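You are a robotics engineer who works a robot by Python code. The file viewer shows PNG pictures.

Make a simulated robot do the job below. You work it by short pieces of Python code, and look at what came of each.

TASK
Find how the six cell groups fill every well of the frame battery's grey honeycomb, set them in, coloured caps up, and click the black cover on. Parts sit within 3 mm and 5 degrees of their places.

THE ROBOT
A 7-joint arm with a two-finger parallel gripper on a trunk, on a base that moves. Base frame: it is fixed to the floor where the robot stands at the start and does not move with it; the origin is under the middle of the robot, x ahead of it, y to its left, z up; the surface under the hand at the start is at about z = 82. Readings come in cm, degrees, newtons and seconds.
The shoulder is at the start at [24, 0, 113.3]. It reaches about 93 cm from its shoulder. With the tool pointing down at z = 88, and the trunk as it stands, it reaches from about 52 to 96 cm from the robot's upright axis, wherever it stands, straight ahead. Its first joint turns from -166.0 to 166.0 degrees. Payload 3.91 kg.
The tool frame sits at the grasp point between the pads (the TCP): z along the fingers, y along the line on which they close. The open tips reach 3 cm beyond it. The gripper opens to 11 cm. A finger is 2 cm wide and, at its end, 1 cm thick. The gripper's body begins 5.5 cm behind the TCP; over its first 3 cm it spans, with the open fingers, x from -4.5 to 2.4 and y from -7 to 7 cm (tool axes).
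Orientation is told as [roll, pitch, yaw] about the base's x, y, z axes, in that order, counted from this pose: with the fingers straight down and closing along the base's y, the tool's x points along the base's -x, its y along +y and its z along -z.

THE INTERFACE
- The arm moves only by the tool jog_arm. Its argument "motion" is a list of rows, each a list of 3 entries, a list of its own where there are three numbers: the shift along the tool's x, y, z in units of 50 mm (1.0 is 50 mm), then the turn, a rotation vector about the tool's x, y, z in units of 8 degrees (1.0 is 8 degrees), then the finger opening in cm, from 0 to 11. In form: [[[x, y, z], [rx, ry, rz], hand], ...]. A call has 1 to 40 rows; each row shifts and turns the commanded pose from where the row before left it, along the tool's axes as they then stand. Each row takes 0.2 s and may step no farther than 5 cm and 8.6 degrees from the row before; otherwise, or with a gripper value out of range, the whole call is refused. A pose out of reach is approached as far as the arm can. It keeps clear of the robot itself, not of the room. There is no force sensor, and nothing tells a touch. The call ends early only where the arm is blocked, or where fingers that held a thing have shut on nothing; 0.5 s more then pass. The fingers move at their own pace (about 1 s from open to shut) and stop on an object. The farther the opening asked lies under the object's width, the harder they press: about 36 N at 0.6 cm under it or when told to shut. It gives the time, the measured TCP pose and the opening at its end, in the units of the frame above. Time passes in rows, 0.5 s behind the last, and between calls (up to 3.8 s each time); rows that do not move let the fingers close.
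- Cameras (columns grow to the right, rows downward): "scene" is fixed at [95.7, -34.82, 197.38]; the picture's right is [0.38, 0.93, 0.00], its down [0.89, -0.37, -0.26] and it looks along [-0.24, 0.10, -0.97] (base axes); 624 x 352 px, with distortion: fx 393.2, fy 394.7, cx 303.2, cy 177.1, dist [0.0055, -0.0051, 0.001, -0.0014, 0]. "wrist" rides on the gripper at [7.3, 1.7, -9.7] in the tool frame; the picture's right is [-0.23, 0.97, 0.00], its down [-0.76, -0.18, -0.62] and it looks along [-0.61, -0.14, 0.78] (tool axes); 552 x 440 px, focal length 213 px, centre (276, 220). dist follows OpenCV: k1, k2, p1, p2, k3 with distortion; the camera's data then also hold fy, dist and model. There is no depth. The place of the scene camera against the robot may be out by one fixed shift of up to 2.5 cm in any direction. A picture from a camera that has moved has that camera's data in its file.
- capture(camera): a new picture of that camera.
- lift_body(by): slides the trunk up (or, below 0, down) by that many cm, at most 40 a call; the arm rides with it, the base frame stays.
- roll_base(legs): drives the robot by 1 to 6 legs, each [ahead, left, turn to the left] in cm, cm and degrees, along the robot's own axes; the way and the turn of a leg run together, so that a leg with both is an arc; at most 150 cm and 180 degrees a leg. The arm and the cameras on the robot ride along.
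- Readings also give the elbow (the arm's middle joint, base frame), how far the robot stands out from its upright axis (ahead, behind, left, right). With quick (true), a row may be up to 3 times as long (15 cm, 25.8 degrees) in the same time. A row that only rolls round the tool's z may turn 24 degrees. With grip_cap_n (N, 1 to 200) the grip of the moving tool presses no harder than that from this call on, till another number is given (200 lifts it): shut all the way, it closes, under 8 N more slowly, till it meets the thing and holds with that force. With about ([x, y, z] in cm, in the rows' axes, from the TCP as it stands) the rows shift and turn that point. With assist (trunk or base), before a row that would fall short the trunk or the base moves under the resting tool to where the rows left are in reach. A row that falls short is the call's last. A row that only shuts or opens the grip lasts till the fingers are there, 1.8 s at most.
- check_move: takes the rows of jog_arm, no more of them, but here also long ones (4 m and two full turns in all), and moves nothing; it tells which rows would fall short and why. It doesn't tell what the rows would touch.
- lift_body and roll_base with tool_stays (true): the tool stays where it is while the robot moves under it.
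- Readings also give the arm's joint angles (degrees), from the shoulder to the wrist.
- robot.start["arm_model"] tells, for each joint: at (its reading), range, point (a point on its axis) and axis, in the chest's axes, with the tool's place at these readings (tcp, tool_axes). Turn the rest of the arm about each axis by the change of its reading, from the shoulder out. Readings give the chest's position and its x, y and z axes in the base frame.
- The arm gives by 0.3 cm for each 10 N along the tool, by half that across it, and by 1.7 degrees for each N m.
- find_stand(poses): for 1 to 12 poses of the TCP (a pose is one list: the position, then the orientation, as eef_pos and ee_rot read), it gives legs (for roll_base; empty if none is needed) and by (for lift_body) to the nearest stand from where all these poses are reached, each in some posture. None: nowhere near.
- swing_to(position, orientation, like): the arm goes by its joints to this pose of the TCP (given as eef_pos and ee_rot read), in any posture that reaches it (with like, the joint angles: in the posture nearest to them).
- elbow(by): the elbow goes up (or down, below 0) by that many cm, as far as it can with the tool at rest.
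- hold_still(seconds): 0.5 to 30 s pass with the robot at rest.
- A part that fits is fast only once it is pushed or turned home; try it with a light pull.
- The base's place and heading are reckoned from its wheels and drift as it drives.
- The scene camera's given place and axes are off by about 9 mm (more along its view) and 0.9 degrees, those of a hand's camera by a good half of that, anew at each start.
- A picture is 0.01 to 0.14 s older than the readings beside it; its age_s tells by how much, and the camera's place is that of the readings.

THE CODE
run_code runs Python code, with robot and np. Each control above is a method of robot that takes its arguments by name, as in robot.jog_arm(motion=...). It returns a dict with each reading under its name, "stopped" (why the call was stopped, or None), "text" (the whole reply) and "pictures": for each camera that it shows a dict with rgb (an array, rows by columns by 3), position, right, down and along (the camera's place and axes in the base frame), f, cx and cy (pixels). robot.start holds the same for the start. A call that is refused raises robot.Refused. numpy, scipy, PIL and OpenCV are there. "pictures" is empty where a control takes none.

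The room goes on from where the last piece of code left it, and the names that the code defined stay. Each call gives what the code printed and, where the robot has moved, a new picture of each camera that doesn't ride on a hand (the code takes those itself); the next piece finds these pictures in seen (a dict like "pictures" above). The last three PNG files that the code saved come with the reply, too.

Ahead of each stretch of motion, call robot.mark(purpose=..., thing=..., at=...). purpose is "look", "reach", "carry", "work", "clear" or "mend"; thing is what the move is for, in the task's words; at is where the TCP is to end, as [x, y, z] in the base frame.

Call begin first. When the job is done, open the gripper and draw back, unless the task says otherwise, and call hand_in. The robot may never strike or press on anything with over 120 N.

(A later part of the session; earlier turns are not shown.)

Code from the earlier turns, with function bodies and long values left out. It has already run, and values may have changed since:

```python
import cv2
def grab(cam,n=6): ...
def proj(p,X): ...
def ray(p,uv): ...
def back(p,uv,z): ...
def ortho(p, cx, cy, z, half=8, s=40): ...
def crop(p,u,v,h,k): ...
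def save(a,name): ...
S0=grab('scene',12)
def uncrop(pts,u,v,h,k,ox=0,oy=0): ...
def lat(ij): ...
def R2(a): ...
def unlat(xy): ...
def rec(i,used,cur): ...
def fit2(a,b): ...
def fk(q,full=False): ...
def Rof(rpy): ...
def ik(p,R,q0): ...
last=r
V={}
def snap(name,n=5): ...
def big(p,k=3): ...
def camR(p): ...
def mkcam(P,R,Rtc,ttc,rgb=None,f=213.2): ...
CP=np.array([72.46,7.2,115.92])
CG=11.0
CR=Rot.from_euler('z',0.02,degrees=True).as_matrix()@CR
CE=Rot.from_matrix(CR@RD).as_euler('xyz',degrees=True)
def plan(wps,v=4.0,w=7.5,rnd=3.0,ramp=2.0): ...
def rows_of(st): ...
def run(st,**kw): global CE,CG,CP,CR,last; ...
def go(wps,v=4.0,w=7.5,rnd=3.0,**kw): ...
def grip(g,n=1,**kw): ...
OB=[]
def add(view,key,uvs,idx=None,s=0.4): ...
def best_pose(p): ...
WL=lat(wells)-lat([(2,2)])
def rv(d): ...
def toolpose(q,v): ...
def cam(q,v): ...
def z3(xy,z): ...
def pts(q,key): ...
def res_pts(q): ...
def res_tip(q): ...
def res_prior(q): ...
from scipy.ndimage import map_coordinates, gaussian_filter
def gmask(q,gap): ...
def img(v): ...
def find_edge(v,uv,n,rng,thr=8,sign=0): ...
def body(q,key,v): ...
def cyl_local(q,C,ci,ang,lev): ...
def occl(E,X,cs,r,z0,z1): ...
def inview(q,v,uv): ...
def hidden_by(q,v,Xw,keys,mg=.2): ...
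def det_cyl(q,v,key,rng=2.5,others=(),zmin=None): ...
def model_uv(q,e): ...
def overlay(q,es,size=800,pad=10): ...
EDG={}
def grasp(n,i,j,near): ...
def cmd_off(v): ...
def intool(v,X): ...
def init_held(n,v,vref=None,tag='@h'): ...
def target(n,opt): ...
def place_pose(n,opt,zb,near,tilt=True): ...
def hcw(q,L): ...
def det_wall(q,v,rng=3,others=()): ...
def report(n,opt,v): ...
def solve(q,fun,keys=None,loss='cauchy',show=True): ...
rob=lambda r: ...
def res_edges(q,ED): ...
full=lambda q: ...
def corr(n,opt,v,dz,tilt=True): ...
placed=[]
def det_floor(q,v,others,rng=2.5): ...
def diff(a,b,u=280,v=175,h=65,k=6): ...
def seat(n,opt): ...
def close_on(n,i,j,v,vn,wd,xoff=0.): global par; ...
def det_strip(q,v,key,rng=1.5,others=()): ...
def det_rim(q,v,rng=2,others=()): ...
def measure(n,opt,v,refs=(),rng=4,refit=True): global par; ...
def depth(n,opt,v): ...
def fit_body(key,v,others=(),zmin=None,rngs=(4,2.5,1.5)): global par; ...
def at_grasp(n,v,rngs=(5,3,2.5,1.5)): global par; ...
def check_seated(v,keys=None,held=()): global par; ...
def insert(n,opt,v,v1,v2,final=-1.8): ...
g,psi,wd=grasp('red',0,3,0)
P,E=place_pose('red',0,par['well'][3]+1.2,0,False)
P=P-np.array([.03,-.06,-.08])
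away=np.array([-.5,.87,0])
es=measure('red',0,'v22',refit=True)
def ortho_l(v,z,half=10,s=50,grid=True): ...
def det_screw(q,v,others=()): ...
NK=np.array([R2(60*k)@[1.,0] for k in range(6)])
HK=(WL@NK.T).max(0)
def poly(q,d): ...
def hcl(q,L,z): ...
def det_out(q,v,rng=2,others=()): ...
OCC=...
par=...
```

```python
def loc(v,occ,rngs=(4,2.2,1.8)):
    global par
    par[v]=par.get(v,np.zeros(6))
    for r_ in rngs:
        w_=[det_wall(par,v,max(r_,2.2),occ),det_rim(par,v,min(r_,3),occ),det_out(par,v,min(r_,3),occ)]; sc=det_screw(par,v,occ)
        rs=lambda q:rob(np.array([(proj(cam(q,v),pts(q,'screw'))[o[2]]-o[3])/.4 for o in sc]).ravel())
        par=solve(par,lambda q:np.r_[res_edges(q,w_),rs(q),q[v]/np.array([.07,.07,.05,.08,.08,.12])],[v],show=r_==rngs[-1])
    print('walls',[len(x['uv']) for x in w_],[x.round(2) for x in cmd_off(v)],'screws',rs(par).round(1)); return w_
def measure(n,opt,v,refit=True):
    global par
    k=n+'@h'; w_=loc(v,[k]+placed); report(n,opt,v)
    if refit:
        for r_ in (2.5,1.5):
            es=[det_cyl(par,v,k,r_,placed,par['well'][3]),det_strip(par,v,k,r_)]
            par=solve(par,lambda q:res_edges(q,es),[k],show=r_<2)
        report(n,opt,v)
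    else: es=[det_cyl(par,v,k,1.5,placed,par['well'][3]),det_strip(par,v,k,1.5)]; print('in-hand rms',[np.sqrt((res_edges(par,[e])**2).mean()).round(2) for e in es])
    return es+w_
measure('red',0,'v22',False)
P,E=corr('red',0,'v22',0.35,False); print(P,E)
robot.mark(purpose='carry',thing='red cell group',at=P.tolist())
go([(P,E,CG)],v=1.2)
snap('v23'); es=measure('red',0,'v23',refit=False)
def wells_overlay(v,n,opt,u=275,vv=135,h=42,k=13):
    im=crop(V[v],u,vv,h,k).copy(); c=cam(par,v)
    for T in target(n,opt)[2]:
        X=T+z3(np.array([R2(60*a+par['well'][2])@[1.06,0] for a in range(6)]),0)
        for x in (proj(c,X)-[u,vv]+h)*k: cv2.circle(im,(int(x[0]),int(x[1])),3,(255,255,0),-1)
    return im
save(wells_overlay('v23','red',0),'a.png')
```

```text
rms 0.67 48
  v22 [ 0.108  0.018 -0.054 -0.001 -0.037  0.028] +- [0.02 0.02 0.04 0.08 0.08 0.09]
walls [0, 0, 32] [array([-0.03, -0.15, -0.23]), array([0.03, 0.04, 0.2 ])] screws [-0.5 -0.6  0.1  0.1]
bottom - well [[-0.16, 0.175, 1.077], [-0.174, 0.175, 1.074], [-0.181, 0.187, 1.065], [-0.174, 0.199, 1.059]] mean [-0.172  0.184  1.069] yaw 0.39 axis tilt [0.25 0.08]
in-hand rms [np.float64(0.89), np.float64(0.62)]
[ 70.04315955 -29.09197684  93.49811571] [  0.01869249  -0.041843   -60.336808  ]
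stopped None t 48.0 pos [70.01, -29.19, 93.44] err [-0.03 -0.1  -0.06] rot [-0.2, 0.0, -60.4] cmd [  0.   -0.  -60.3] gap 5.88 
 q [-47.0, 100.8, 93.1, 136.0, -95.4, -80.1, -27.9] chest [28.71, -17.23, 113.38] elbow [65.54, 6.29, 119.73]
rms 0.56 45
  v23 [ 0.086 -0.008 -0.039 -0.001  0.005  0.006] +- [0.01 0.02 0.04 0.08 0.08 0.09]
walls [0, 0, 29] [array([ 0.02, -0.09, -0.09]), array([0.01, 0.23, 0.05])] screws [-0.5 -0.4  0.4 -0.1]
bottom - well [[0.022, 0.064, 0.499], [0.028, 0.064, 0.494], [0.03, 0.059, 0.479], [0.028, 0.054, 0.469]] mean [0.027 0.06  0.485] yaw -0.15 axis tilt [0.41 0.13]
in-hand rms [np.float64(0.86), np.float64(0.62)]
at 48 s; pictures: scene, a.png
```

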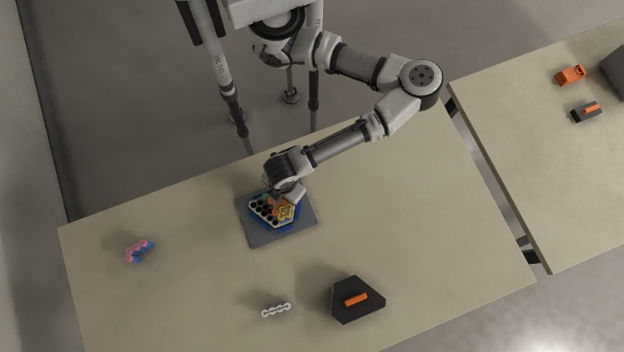

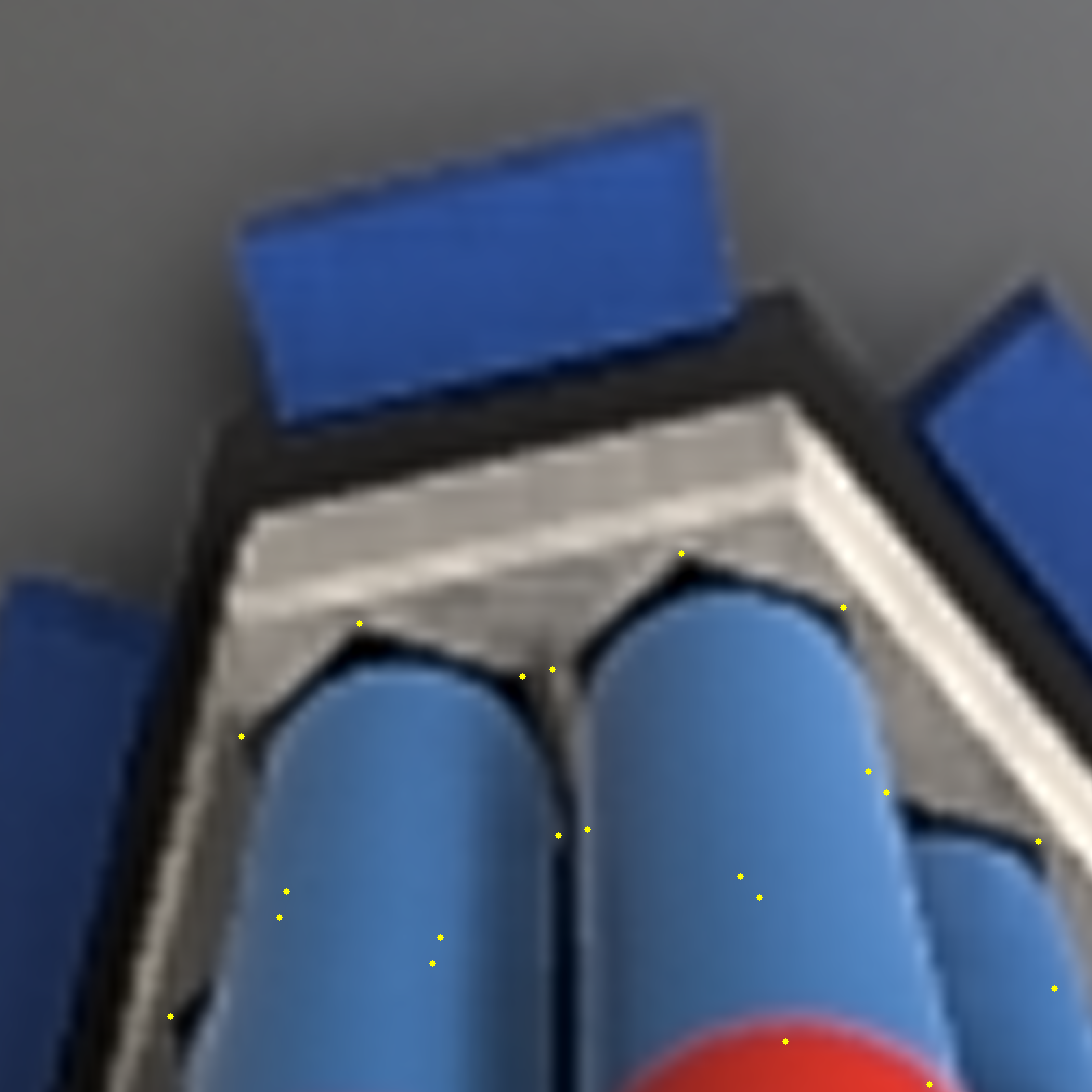

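```python
es=insert('red',0,'v23','v24','v25'); save(overlay(par,es,1000,25),'a.png')
```

```text
stopped None t 49.2 pos [69.96, -29.41, 92.25] err [-0.06 -0.26 -0.13] rot [-0.2, 0.0, -60.4] cmd [  0.   -0.  -60.2] gap 5.88 
 q [-46.5, 99.9, 95.0, 136.0, -93.4, -79.5, -28.5] chest [28.71, -17.23, 113.38] elbow [65.74, 5.8, 119.12]
rms 0.62 41
  v24 [ 0.082  0.033 -0.03   0.01   0.005  0.018] +- [0.01 0.02 0.04 0.08 0.08 0.09]
walls [0, 0, 25] [array([ 0.03, -0.14, -0.17]), array([ 0.02,  0.21, -0.1 ])] screws [-0.6 -0.6  0.7 -0.1]
bottom - well [[0.0, -0.049, -0.692], [0.006, -0.049, -0.697], [0.008, -0.054, -0.711], [0.005, -0.058, -0.721]] mean [ 0.005 -0.052 -0.705] yaw -0.16 axis tilt [0.4  0.12]
in-hand rms [np.float64(0.87), np.float64(0.62)]
stopped None t 50.1 pos [69.83, -29.23, 91.17] err [-0.19 -0.08 -0.04] rot [0.2, 0.0, -60.2] cmd [  0.   -0.  -60.2] gap 5.88 
 q [-46.3, 99.8, 96.8, 136.2, -91.8, -78.2, -28.8] chest [28.71, -17.23, 113.34] elbow [65.98, 5.88, 118.84]
rms 0.64 39
  v25 [ 0.099  0.053 -0.027  0.013  0.001 -0.021] +- [0.01 0.01 0.04 0.08 0.08 0.09]
walls [0, 0, 23] [array([-0.05, -0.09, -0.09]), array([ 0.09, -0.1 , -0.01])] screws [-0.6 -0.8  0.6  0.2]
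bottom - well [[-0.031, 0.007, -1.794], [-0.029, 0.007, -1.796], [-0.028, 0.005, -1.799], [-0.029, 0.003, -1.801]] mean [-0.029  0.006 -1.797] yaw -0.06 axis tilt [0.09 0.04]
in-hand rms [np.float64(0.91), np.float64(0.61)]
at 50 s; pictures: scene, a.png
```

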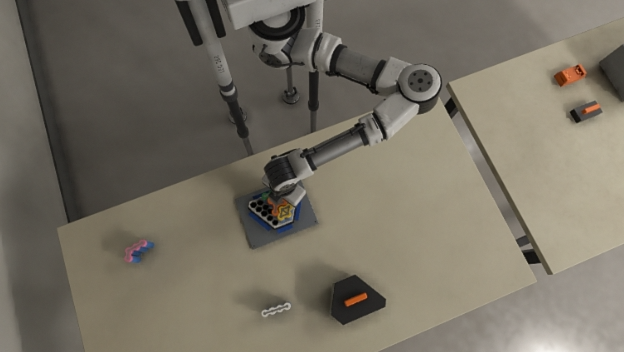

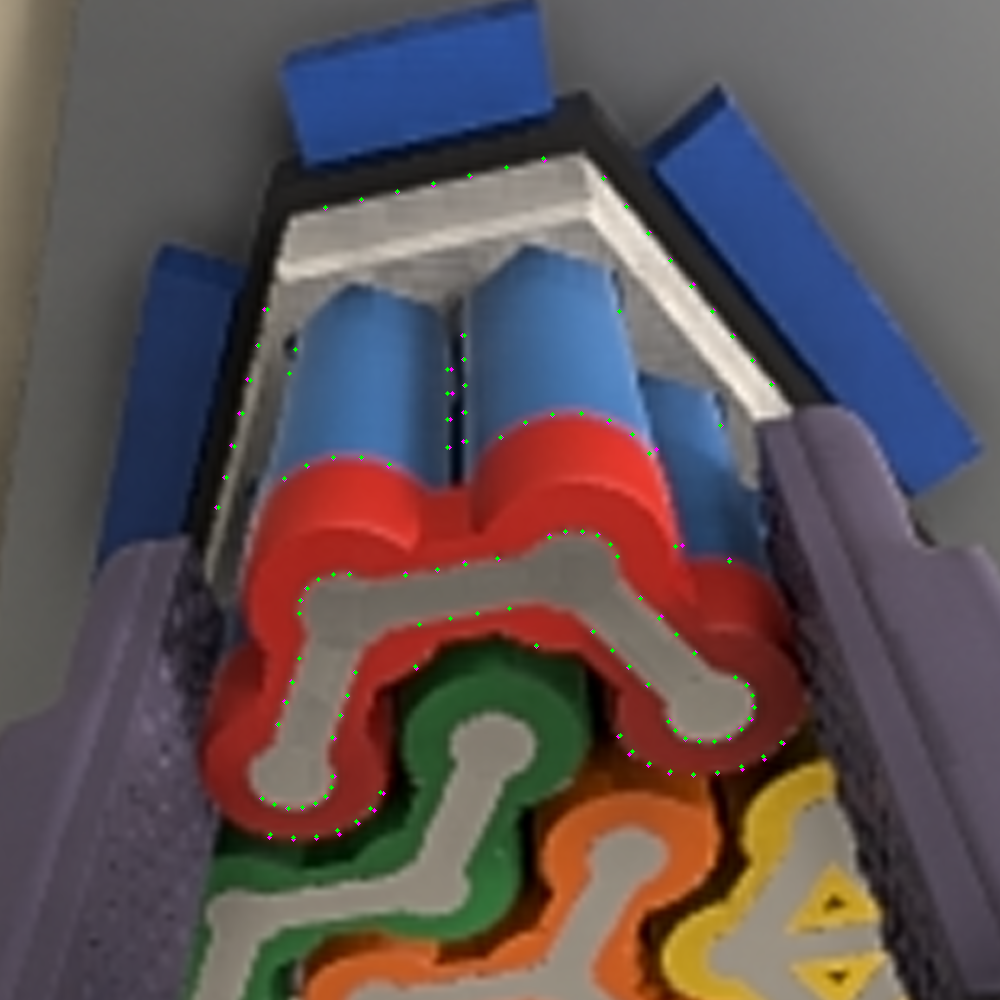

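```python
seat('red',0)
robot.mark(purpose='clear',thing='red cell group',at=CP.tolist())
grip(7.0)
g,psi,wd=grasp('white',0,3,-180); E=np.array([0,0,psi+.15]); tgt=g+[0,0,.45]+Rof(E)@[.45,0,0]-np.array([.0,-.1,-.03]); print(g,psi,wd)
wps=[(np.r_[CP[:2],95.0],CE,CG),(np.r_[CP[:2],98.5],CE+[0,0,-6],CG),(np.r_[tgt[:2],97.0],E+[0,0,6],wd+1.9),(np.r_[tgt[:2],93.5],E,wd+1.9),(tgt,E,wd+1.9)]
st=plan(wps,3.2,8.3,2.5); ck=robot.check_move(motion=rows_of(st))['text']; print(len(st),ck); assert 'every row' in ck
robot.mark(purpose='reach',thing='white cell group',at=tgt.tolist())
run(st)
e=at_grasp('white','v26'); save(overlay(par,e,900,50),'a.png'); save(big(V['v26'],3),'w.png')
```

```text
stopped None t 50.9 pos [69.99, -29.32, 91.12] err [-0.03 -0.17 -0.09] rot [0.2, 0.0, -60.2] cmd [  0.   -0.  -60.2] gap 6.97 
 q [-46.3, 99.7, 97.0, 136.2, -91.6, -78.2, -28.9] chest [28.7, -17.23, 113.33] elbow [65.98, 5.88, 118.84]
[ 97.52854391 -43.03053914  88.71429742] -185.15262947557494 7.8870198466661785
20 every row is in reach
stopped None t 55.4 pos [97.99, -43.2, 89.11] err [ 0.01 -0.23 -0.08] rot [0.0, -0.2, 174.9] cmd [   0.    0. -185.] gap 9.79 
 q [-8.3, 88.7, 94.0, 63.9, -90.7, -85.9, 129.5] chest [28.69, -17.23, 113.38] elbow [74.97, -15.6, 112.04]
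rms 0.96 185
  white [ 97.611 -43.062  -5.822] +- [0.   0.   0.07]
[[-0.43, 2.99, 0.33], [-0.4, 0.96, 0.33], [-0.38, -1.07, 0.33], [-0.35, -3.09, 0.34]] [array([ 0.02, -0.18, -0.15]), array([ 0.08,  0.16, -0.07])]
at 55 s; pictures: scene, a.png, w.png
```

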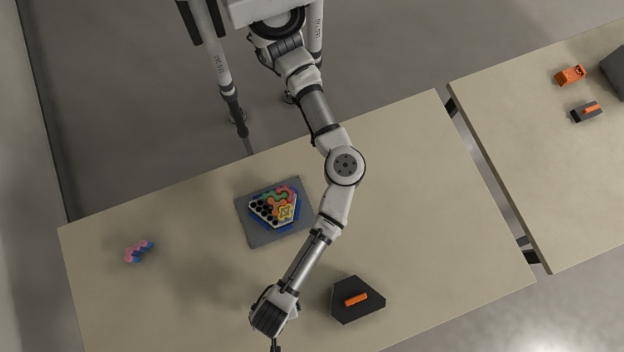

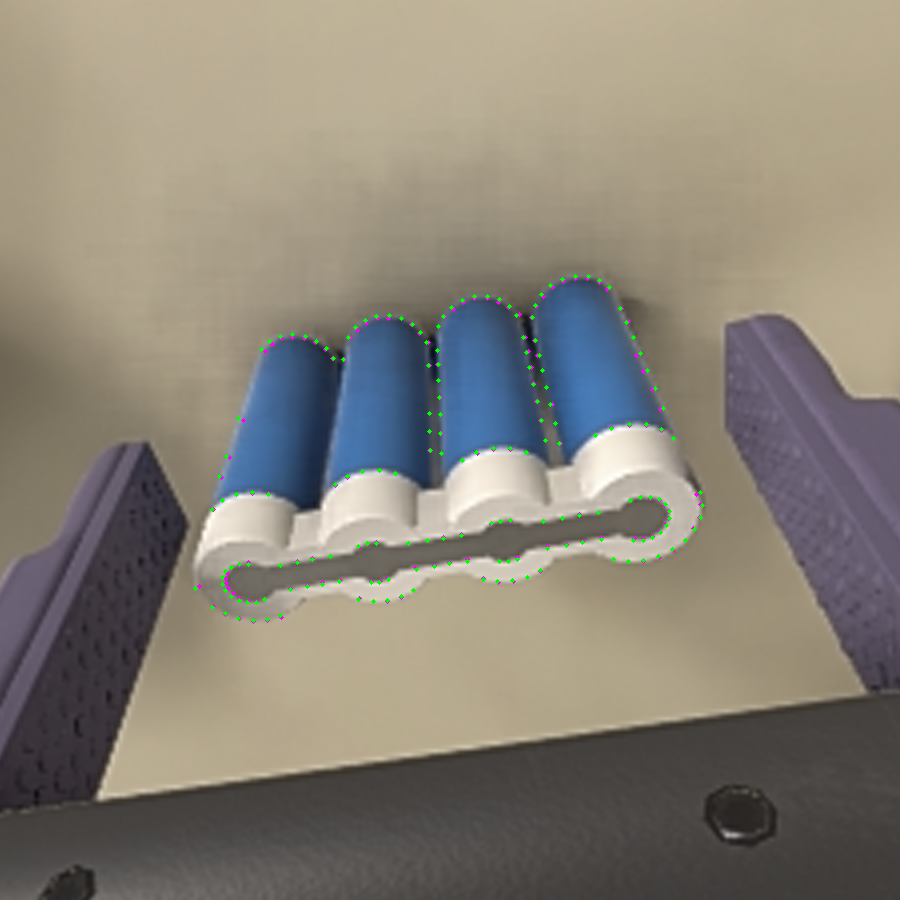

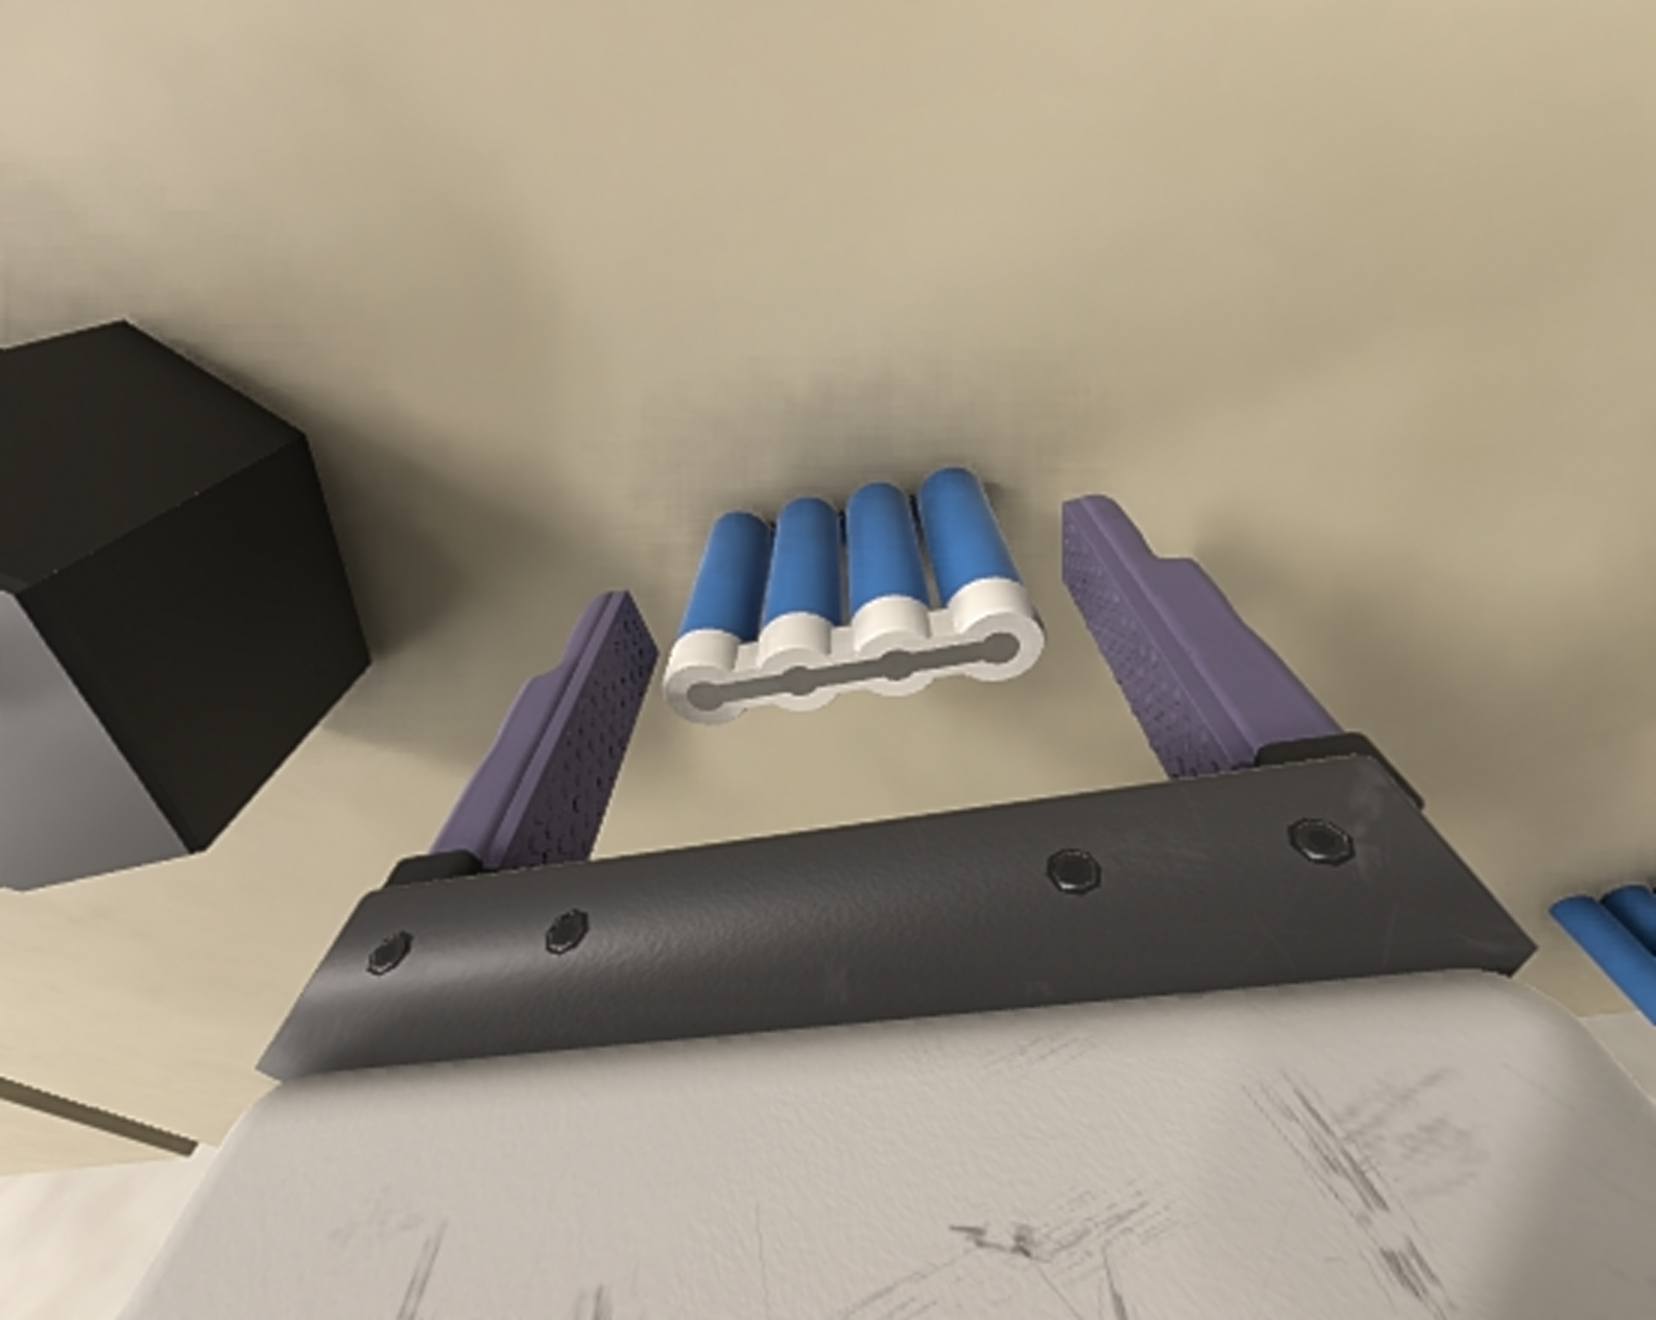

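```python
e0=close_on('white',0,3,'v26','v27',wd,xoff=-.49)
assert abs(last['finger_gap']-wd)<.2 and np.abs(par['white@h'][3:5]).max()<1.2
P,E=place_pose('white',1,par['well'][3]+1.2,-240,False); P=P-np.array([.0,-.13,-.1]); away=np.array([.5,-.87,0]); print(P,E)
st=plan([(np.r_[CP[:2],92.0],CE,CG),(np.r_[CP[:2]+[-2,0],95.5],CE+[0,0,-4],CG),(np.r_[(P+3*away)[:2],98],E,CG),(P+.3*away,E,CG)],3.2,7.5,2.5)
ck=robot.check_move(motion=rows_of(st))['text']; print(len(st),ck); assert 'every row' in ck
robot.mark(purpose='carry',thing='white cell group',at=P.tolist())
run(st)
snap('v28'); es=measure('white',1,'v28',refit=True); save(np.hstack([overlay(par,es,780,5),diff('v27','v28')]),'a.png')
```

```text
stopped None t 56.1 pos [98.04, -43.0, 89.12] err [-0.04 -0.07 -0.07] rot [-0.1, -0.2, 174.9] cmd [   0.    0. -185.] gap 7.95 
 q [-8.3, 88.7, 94.0, 63.7, -90.6, -86.0, 129.7] chest [28.7, -17.23, 113.38] elbow [74.97, -15.6, 112.04]
[  0.49  -0.    -0.33   0.07   0.16 179.26]
rms 0.65 173
  white@h [  0.58   -0.028  -0.404   0.353  -0.206 179.393] +- [0.02 0.01 0.02 0.09 0.09 0.1 ]
[ 73.01650396 -36.65767075  94.16000329] [   0.            0.         -240.47673219]
13 every row is in reach
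stopped None t 59.1 pos [73.22, -37.05, 94.27] err [ 0.05 -0.13  0.11] rot [0.1, -0.2, 119.8] cmd [   0.     0.  -240.5] gap 7.94 
 q [-32.7, 92.6, 89.1, 124.5, -92.9, -89.3, 148.4] chest [28.71, -17.23, 113.36] elbow [70.92, -0.92, 114.89]
rms 0.44 66
  v28 [ 0.046  0.015 -0.068  0.009  0.002 -0.02 ] +- [0.02 0.02 0.02 0.08 0.08 0.07]
walls [0, 24, 26] [array([ 0.06, -0.01, -0.04]), array([0.12, 0.17, 0.26])] screws [-0.1  0.9  0.   0.7]
bottom - well [[0.191, -0.141, 1.289], [0.187, -0.133, 1.273], [0.182, -0.125, 1.257], [0.177, -0.117, 1.241]] mean [ 0.184 -0.129  1.265] yaw 0.26 axis tilt [ 0.58 -0.13]
rms 0.73 164
  white@h [  0.571  -0.023  -0.389   0.371   0.059 179.475] +- [0.02 0.01 0.02 0.09 0.1  0.1 ]
bottom - well [[0.208, -0.184, 1.304], [0.202, -0.173, 1.288], [0.196, -0.162, 1.272], [0.19, -0.152, 1.255]] mean [ 0.199 -0.168  1.28 ] yaw 0.35 axis tilt [0.46 0.11]
at 59 s; pictures: scene, a.png
```

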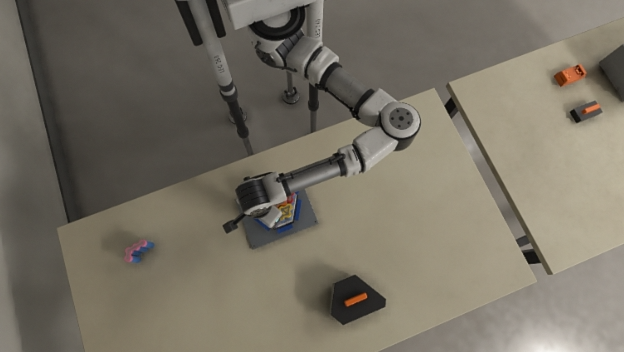

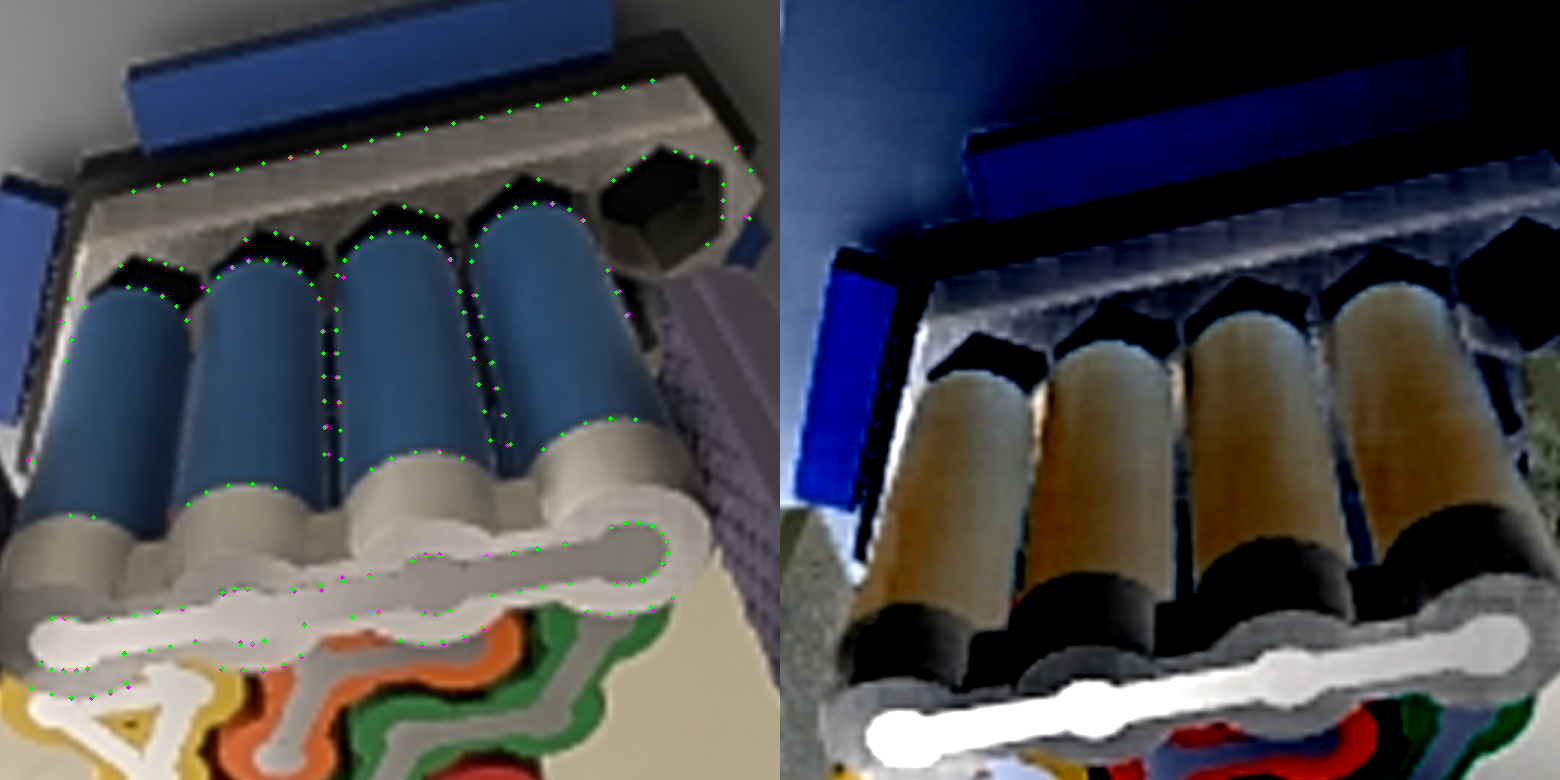

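```python
par['white@h']=np.array([.575,-.025,-.395,.33,-.02,179.44])
P,E=corr('white',1,'v28',0.3,True); print(P,E)
robot.mark(purpose='carry',thing='white cell group',at=P.tolist())
go([(P,E,CG)],v=1.2)
snap('v29'); es=measure('white',1,'v29',refit=False); d=depth('white',1,'v29')
save(wells_overlay('v29','white',1,285,150,52,10),'a.png')
if np.linalg.norm(d[:2])<.12:
    es=insert('white',1,'v29','v30','v31'); save(overlay(par,es,1000,15),'b.png')
```

```text
[ 72.90728768 -36.77038945  93.18838613] [  -0.41949284    0.20969602 -240.78707395]
stopped None t 60.1 pos [73.07, -36.9, 92.94] err [ 0.16 -0.13 -0.25] rot [-0.1, 0.2, 119.1] cmd [  -0.4    0.2 -240.8] gap 7.94 
 q [-33.0, 91.8, 90.4, 125.4, -90.9, -88.5, 148.4] chest [28.71, -17.23, 113.36] elbow [70.82, -0.91, 114.4]
rms 0.48 54
  v29 [-0.061  0.029 -0.008 -0.024  0.015 -0.002] +- [0.01 0.01 0.03 0.08 0.08 0.08]
walls [0, 9, 29] [array([ 0.08, -0.03, -0.24]), array([-0.13,  0.22, -0.  ])] screws [ 0.4  0.6 -1.2  0.5]
bottom - well [[0.01, -0.033, 0.102], [0.014, -0.042, 0.096], [0.019, -0.05, 0.091], [0.023, -0.058, 0.085]] mean [ 0.017 -0.046  0.094] yaw -0.26 axis tilt [0.05 0.25]
in-hand rms [np.float64(0.93), np.float64(0.77)]
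stopped None t 61.3 pos [72.81, -36.8, 92.36] err [-0.08 -0.08 -0.1 ] rot [-0.1, 0.2, 119.2] cmd [  -0.4    0.2 -240.5] gap 7.94 
 q [-33.0, 91.3, 91.2, 125.5, -90.0, -88.1, 148.2] chest [28.72, -17.23, 113.36] elbow [70.91, -0.73, 113.79]
rms 0.42 51
  v30 [ 0.051 -0.049 -0.056 -0.029 -0.011 -0.003] +- [0.01 0.01 0.02 0.08 0.08 0.07]
walls [0, 8, 27] [array([ 0.04, -0.04, -0.15]), array([-0.18,  0.19, -0.16])] screws [ 0.5  0.8 -0.5  0.2]
bottom - well [[-0.037, -0.014, -0.534], [-0.035, -0.019, -0.54], [-0.032, -0.024, -0.545], [-0.029, -0.029, -0.551]] mean [-0.033 -0.022 -0.543] yaw -0.16 axis tilt [0.02 0.3 ]
in-hand rms [np.float64(0.86), np.float64(0.8)]
stopped None t 62.3 pos [72.95, -36.76, 91.44] err [ 0.06 -0.04  0.15] rot [-0.1, 0.2, 119.2] cmd [  -0.4    0.2 -240.5] gap 7.94 
 q [-32.9, 90.4, 92.6, 125.3, -88.6, -87.6, 148.3] chest [28.71, -17.23, 113.36] elbow [70.6, -0.82, 113.43]
rms 0.58 48
  v31 [ 0.036 -0.012 -0.107 -0.026 -0.009  0.004] +- [0.01 0.01 0.03 0.08 0.08 0.07]
walls [0, 6, 26] [array([ 0.09, -0.05, -0.03]), array([-0.19,  0.24, -0.22])] screws [ 0.3  0.9 -0.4  1. ]
bottom - well [[0.0, -0.024, -1.582], [0.004, -0.031, -1.59], [0.008, -0.037, -1.597], [0.011, -0.044, -1.604]] mean [ 0.006 -0.034 -1.593] yaw -0.22 axis tilt [0.07 0.31]
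in-hand rms [np.float64(0.92), np.float64(0.82)]
at 62 s; pictures: scene, a.png, b.png
```

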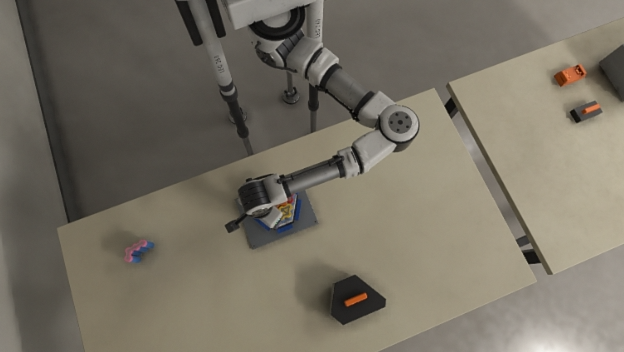

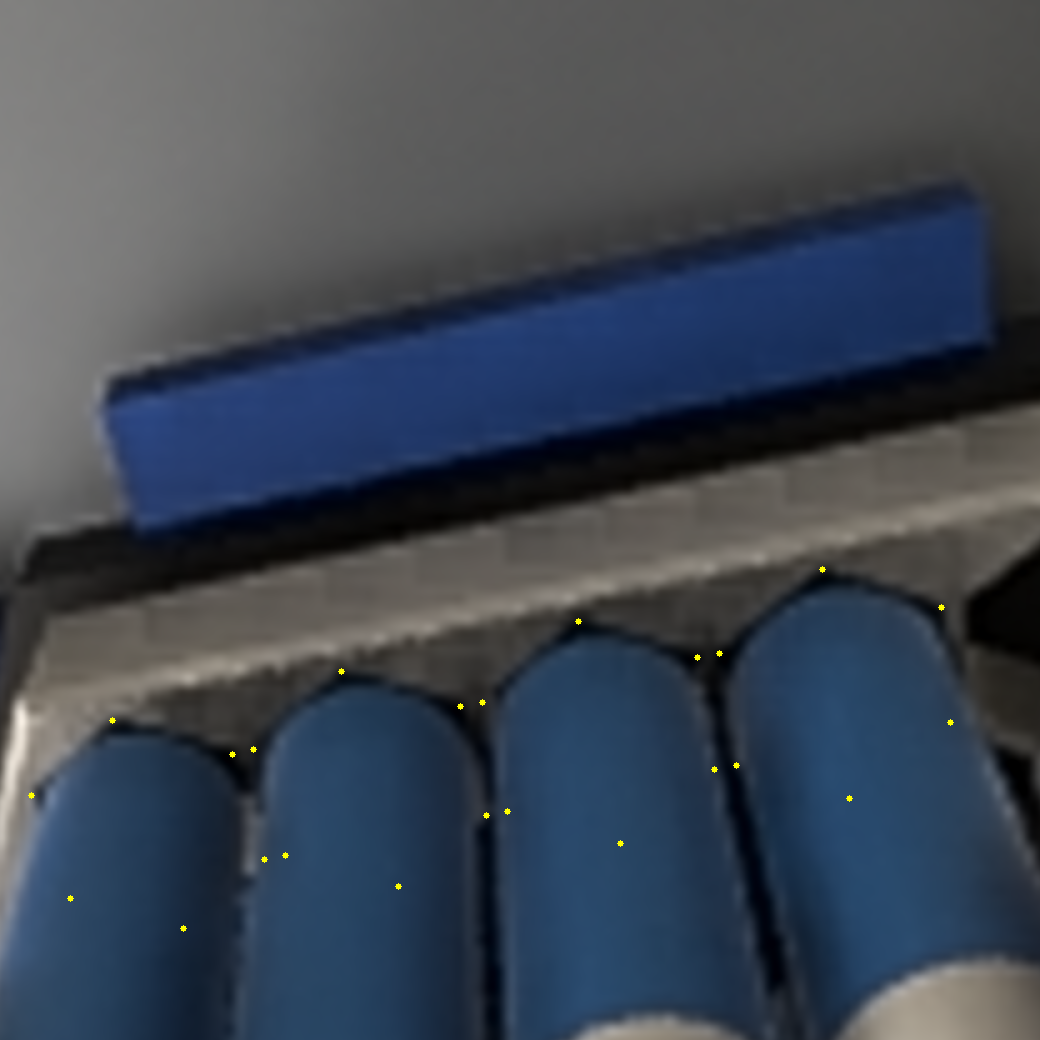

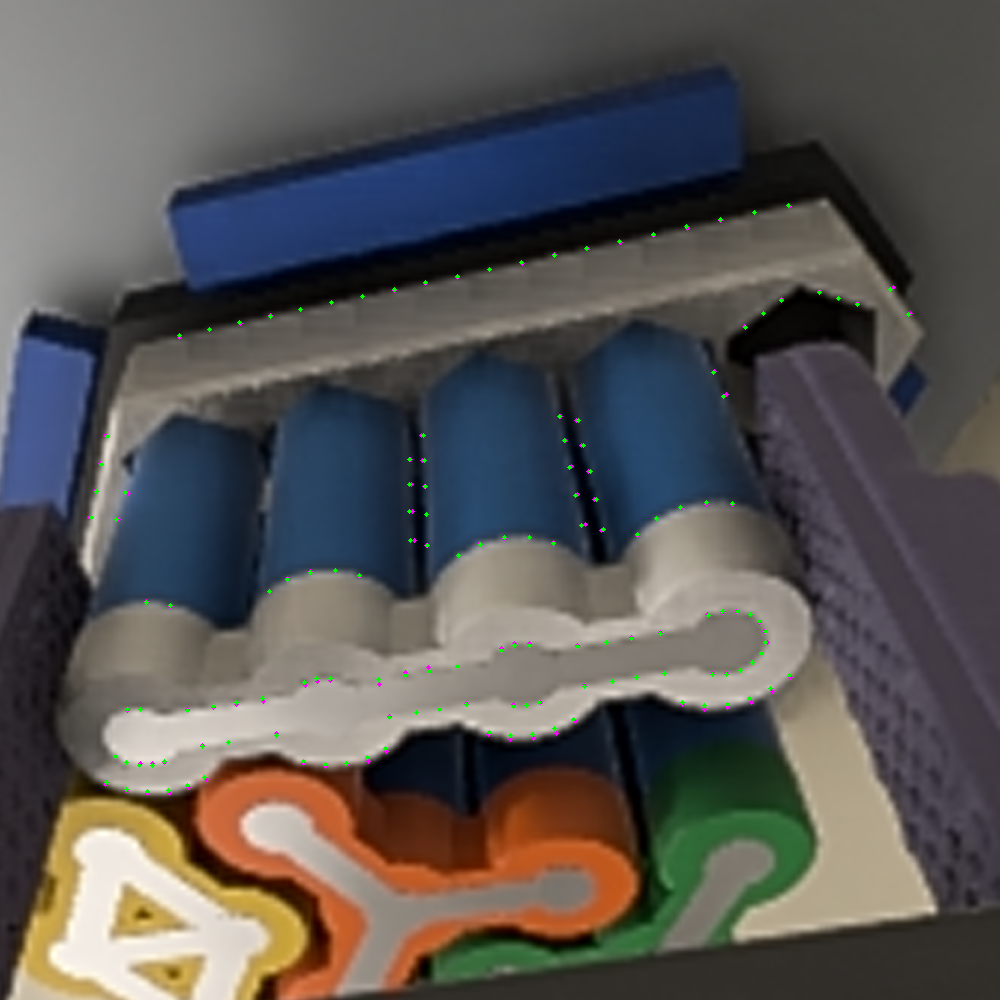

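```python
seat('white',1)
robot.mark(purpose='clear',thing='white cell group',at=(CP-[0,0,.15]).tolist())
run(np.array([np.r_[CP-[0,0,.15],CE,CG],np.r_[CP-[0,0,.15],CE,9.0]]))
snap('v32'); loc('v32',placed); check_seated('v32')
X=pts(par,'pink'); u=X[3]-X.mean(0); u/=np.linalg.norm(u); psi=np.degrees(np.arctan2(-u[1],-u[0]))-360; E=np.array([0,0,psi]); tgt=X[3]+[0,0,.4]+.48*u-np.array([.0,-.15,-.1]); print(tgt,psi)
wps=[(np.r_[CP[:2],97.0],CE,CG),(np.r_[tgt[:2],96.0],E,4.6),(tgt,E,4.6)]
st=plan(wps,3.5,7.5,2.8)
st[:,6]=np.where(np.linalg.norm(st[:,:2]-CP[:2],axis=1)<1.5,CG,st[:,6])
ck=robot.check_move(motion=rows_of(st))['text']; print(len(st),ck); assert 'every row' in ck
robot.mark(purpose='reach',thing='pink cell group',at=tgt.tolist())
r=run(st); print(r['text'])
e=at_grasp('pink','v33',rngs=(7,5,3,2.5,1.5)); save(overlay(par,e,900,50),'a.png')
```

```text
stopped None t 63.2 pos [72.93, -36.9, 91.06] err [ 0.04 -0.18 -0.08] rot [-0.1, 0.2, 119.2] cmd [  -0.4    0.2 -240.5] gap 9.04 
 q [-32.9, 90.3, 92.8, 125.3, -88.4, -87.5, 148.3] chest [28.7, -17.23, 113.36] elbow [70.55, -0.61, 113.36]
rms 0.45 49
  v32 [ 0.029  0.016  0.017 -0.043  0.004 -0.038] +- [0.01 0.01 0.03 0.08 0.08 0.07]
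walls [0, 6, 27] [array([ 0.07, -0.04, -0.1 ]), array([-0.15,  0.2 , -0.24])] screws [ 1.   0.5 -1.2  0.1]
orange@s [ 71.91 -32.72  90.67  -0.24  -0.09 118.92] d [-0.07  0.06  0.04 -0.24 -0.09  0.08] [41, 23]
green@s [ 69.41 -32.34  90.84  -0.24  -0.64  -1.36] d [ 0.09 -0.17  0.18 -0.24 -0.64 -0.18] [15, 9]
yellow@s [ 74.56 -31.13  90.57   0.13   0.17  58.89] d [-0.06  0.14 -0.08  0.13  0.17  0.06] [49, 7]
red@s [ 69.77 -28.86  90.68   0.     0.    -1.08] d [0. 0. 0. 0. 0. 0.] [0, 0]
white@s [ 72.71 -36.27  90.64  -0.14   0.38 -60.98] d [ 0.   -0.   -0.04 -0.14  0.38  0.1 ] [54, 74]
[ 69.83774196 -75.5162417   89.21429742] -232.06819653103386
17 every row is in reach
stopped None t 67.1 pos [69.71, -75.66, 89.34] err [-0.13 -0.14  0.13] rot [0.0, 0.2, 128.1] cmd [   0.     0.  -232.1] gap 4.73 
 q [32.4, 88.8, 93.9, 59.1, -90.7, -85.9, 140.3] chest [28.7, -17.23, 113.41] elbow [67.7, -39.69, 112.26]
time_s: 67.1
eef_pos: [69.71, -75.66, 89.34]
ee_rot: [0.0, 0.2, 128.1]
finger_gap: 4.73
joint angles: [32.4, 88.8, 93.9, 59.1, -90.7, -85.9, 140.3]
elbow: [67.7, -39.69, 112.26]
joints allow a turn about the tool's z of: [30.0, -310.0]
trunk travel left (down, up): [-64.8, 3.5]
robot x, y, heading: [14.59, -17.33, -0.2]
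stands out: [61.0, 34.0, 34.0, 67.7]
chest position: [28.7, -17.23, 113.41]
chest axes: [[1.0, -0.0003, 0.0001], [0.0003, 1.0, 0.0], [-0.0001, 0.0, 1.0]]
rms 0.91 123
  pink [  67.829  -73.459 -172.005] +- [0.   0.   0.11]
[[-5.59, -0.84, 0.61], [-3.83, 0.18, 0.62], [-2.08, 1.2, 0.63], [-0.32, 0.19, 0.63]] [array([-0.05, -0.15,  0.13]), array([-0.13, -0.16,  0.17])]
at 67 s; pictures: scene, a.png
```

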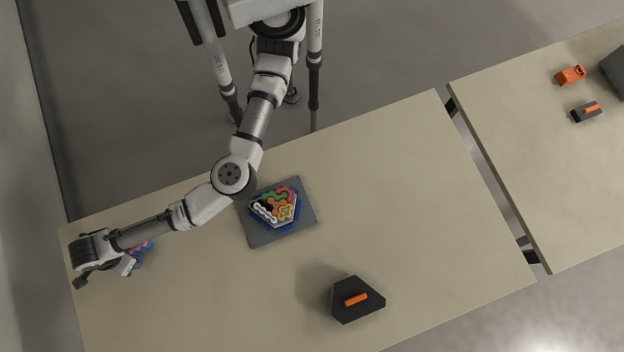

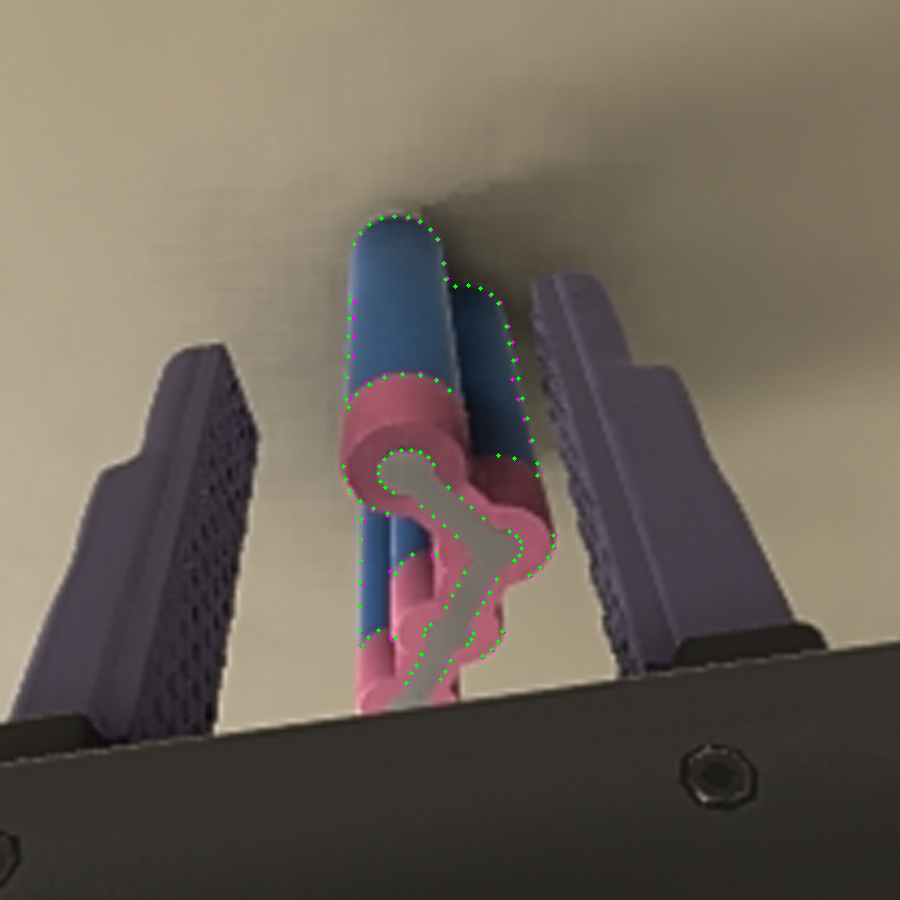

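```python
X=intool('v33',pts(par,'pink')); d=np.array([X[3,0]+.54,X[3,1],.2]); P=CP+CR@d
run(np.array([np.r_[P,CE,3.4],np.r_[P,CE,2.6],np.r_[P,CE,0]]))
snap('v34'); init_held('pink','v34','v33'); par['pink@h'][:3]-=[-d[0],d[1],-d[2]]; print(par['pink@h'].round(2))
e=fit_body('pink@h','v34',rngs=(5,3,2.5,1.5)); save(overlay(par,e,1000,25),'a.png')
R,O,C=body(par,'pink@h','v34'); print(intool('v34',z3(C,0)@R.T+O).round(2))
```

```text
stopped None t 68.2 pos [69.77, -75.95, 89.21] err [-0.06 -0.14  0.2 ] rot [0.0, 0.2, 128.1] cmd [   0.     0.  -232.1] gap 1.82 
 q [33.0, 88.6, 93.9, 58.1, -90.6, -85.8, 140.8] chest [28.7, -17.23, 113.41] elbow [66.79, -39.94, 112.34]
[ 3.18 -0.   -0.42  0.05 -0.2  59.9 ]
rms 0.66 62
  pink@h [ 3.16   0.    -0.451  0.621 -0.545 60.245] +- [0.03 0.01 0.05 0.14 0.17 0.24]
[[-5.8  -1.    0.44]
 [-4.04  0.    0.44]
 [-2.28  1.01  0.45]
 [-0.52 -0.01  0.48]]
at 68 s; pictures: scene, a.png
```

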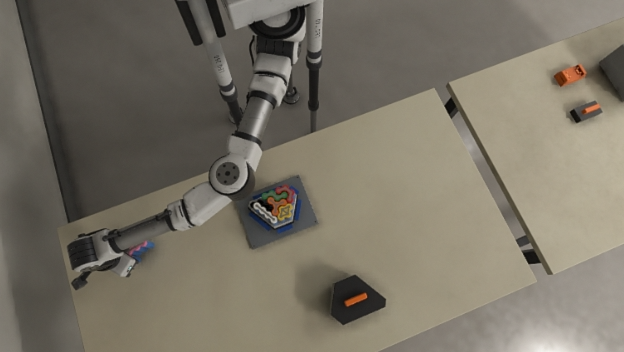

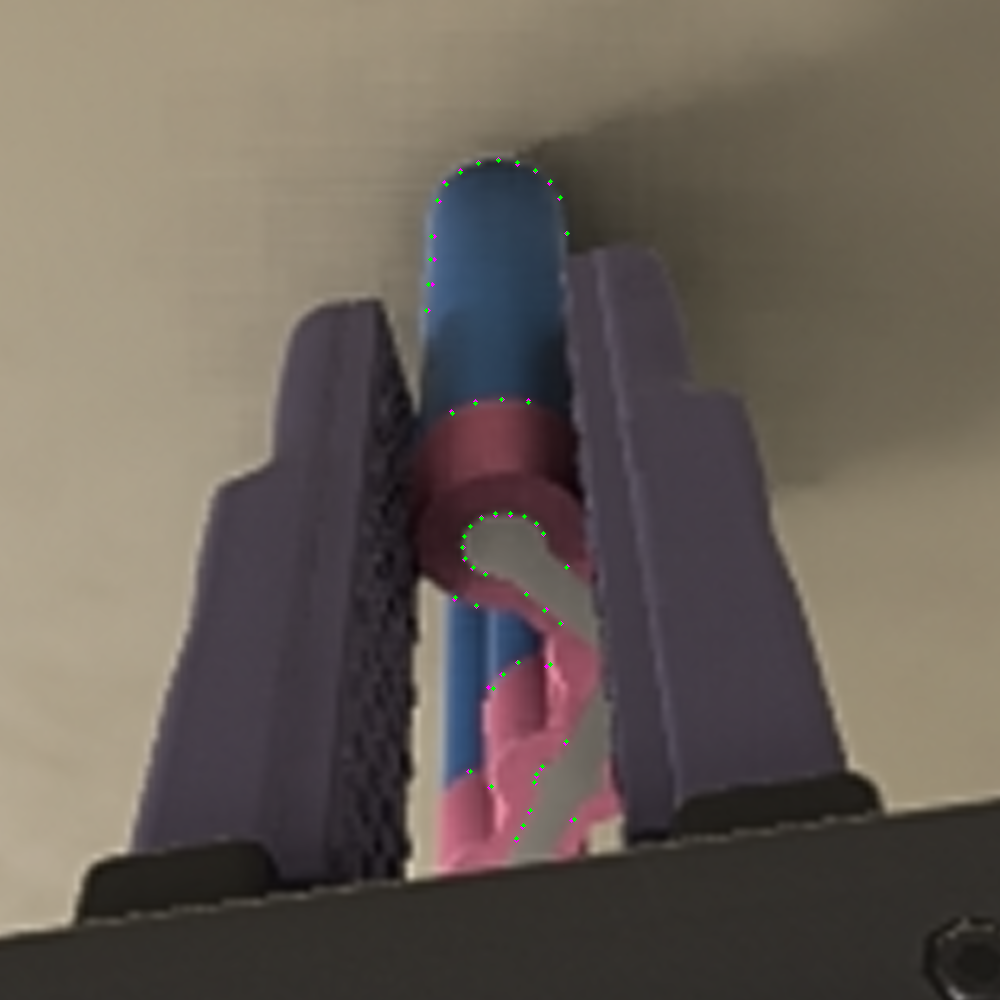

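```python
P,E=place_pose('pink',0,91.6,60,False); P=P-np.array([.03,-.1,-.1]); print(P,E)
st=plan([(np.r_[CP[:2],92.0],CE,CG),(np.r_[CP[:2]+[0,2],100],CE+[0,0,50],CG),(np.r_[P[:2],101],E,CG),(P,E,CG)],2.5,13,2.0,3)
ck=robot.check_move(motion=rows_of(st))['text']; print(len(st),ck); assert 'every row' in ck
robot.mark(purpose='carry',thing='pink cell group',at=P.tolist())
r=run(st,quick=True); print(r['text'])
snap('v35'); es=measure('pink',0,'v35',refit=False); save(np.hstack([overlay(par,es,780,5),diff('v34','v35',280,190,80,4.875)]),'a.png'); save(big(V['v35'])[:900],'w.png')
```

```text
[ 67.98316414 -39.15621411  98.90569616] [ 0.          0.         58.67040752]
27 every row is in reach
stopped None t 74.0 pos [67.99, -39.06, 98.91] err [0.01 0.1  0.  ] rot [0.1, 0.2, 58.6] cmd [ 0.   0.  58.7] gap 1.82 
 q [-29.8, 106.6, 87.2, 129.6, -104.8, -81.5, -157.6] chest [28.72, -17.23, 113.37] elbow [70.4, -3.07, 123.55]
time_s: 74.0
eef_pos: [67.99, -39.06, 98.91]
ee_rot: [0.1, 0.2, 58.6]
finger_gap: 1.82
joint angles: [-29.8, 106.6, 87.2, 129.6, -104.8, -81.5, -157.6]
elbow: [70.4, -3.07, 123.55]
joints allow a turn about the tool's z of: [330.0, -20.0]
trunk travel left (down, up): [-64.8, 3.5]
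robot x, y, heading: [14.59, -17.33, -0.2]
stands out: [62.5, 34.0, 34.0, 34.0]
chest position: [28.72, -17.23, 113.37]
chest axes: [[1.0, -0.0003, -0.0003], [0.0003, 1.0, 0.0], [0.0003, 0.0, 1.0]]
rms 0.51 80
  v35 [ 0.081 -0.005 -0.051  0.027 -0.044 -0.007] +- [0.02 0.02 0.04 0.07 0.07 0.07]
walls [2, 18, 42] [array([ 0.09,  0.08, -0.11]), array([-0.15,  0.09, -0.13])] screws [ 0.5  0.4 -0.  -0.1  0.  -0. ]
bottom - well [[0.06, 0.153, 5.889], [0.058, 0.157, 5.888], [0.055, 0.161, 5.888], [0.05, 0.162, 5.866]] mean [0.056 0.158 5.883] yaw -0.14 axis tilt [ 0.34 -0.64]
in-hand rms [np.float64(0.92), np.float64(0.88)]
at 74 s; pictures: scene, a.png, w.png
```

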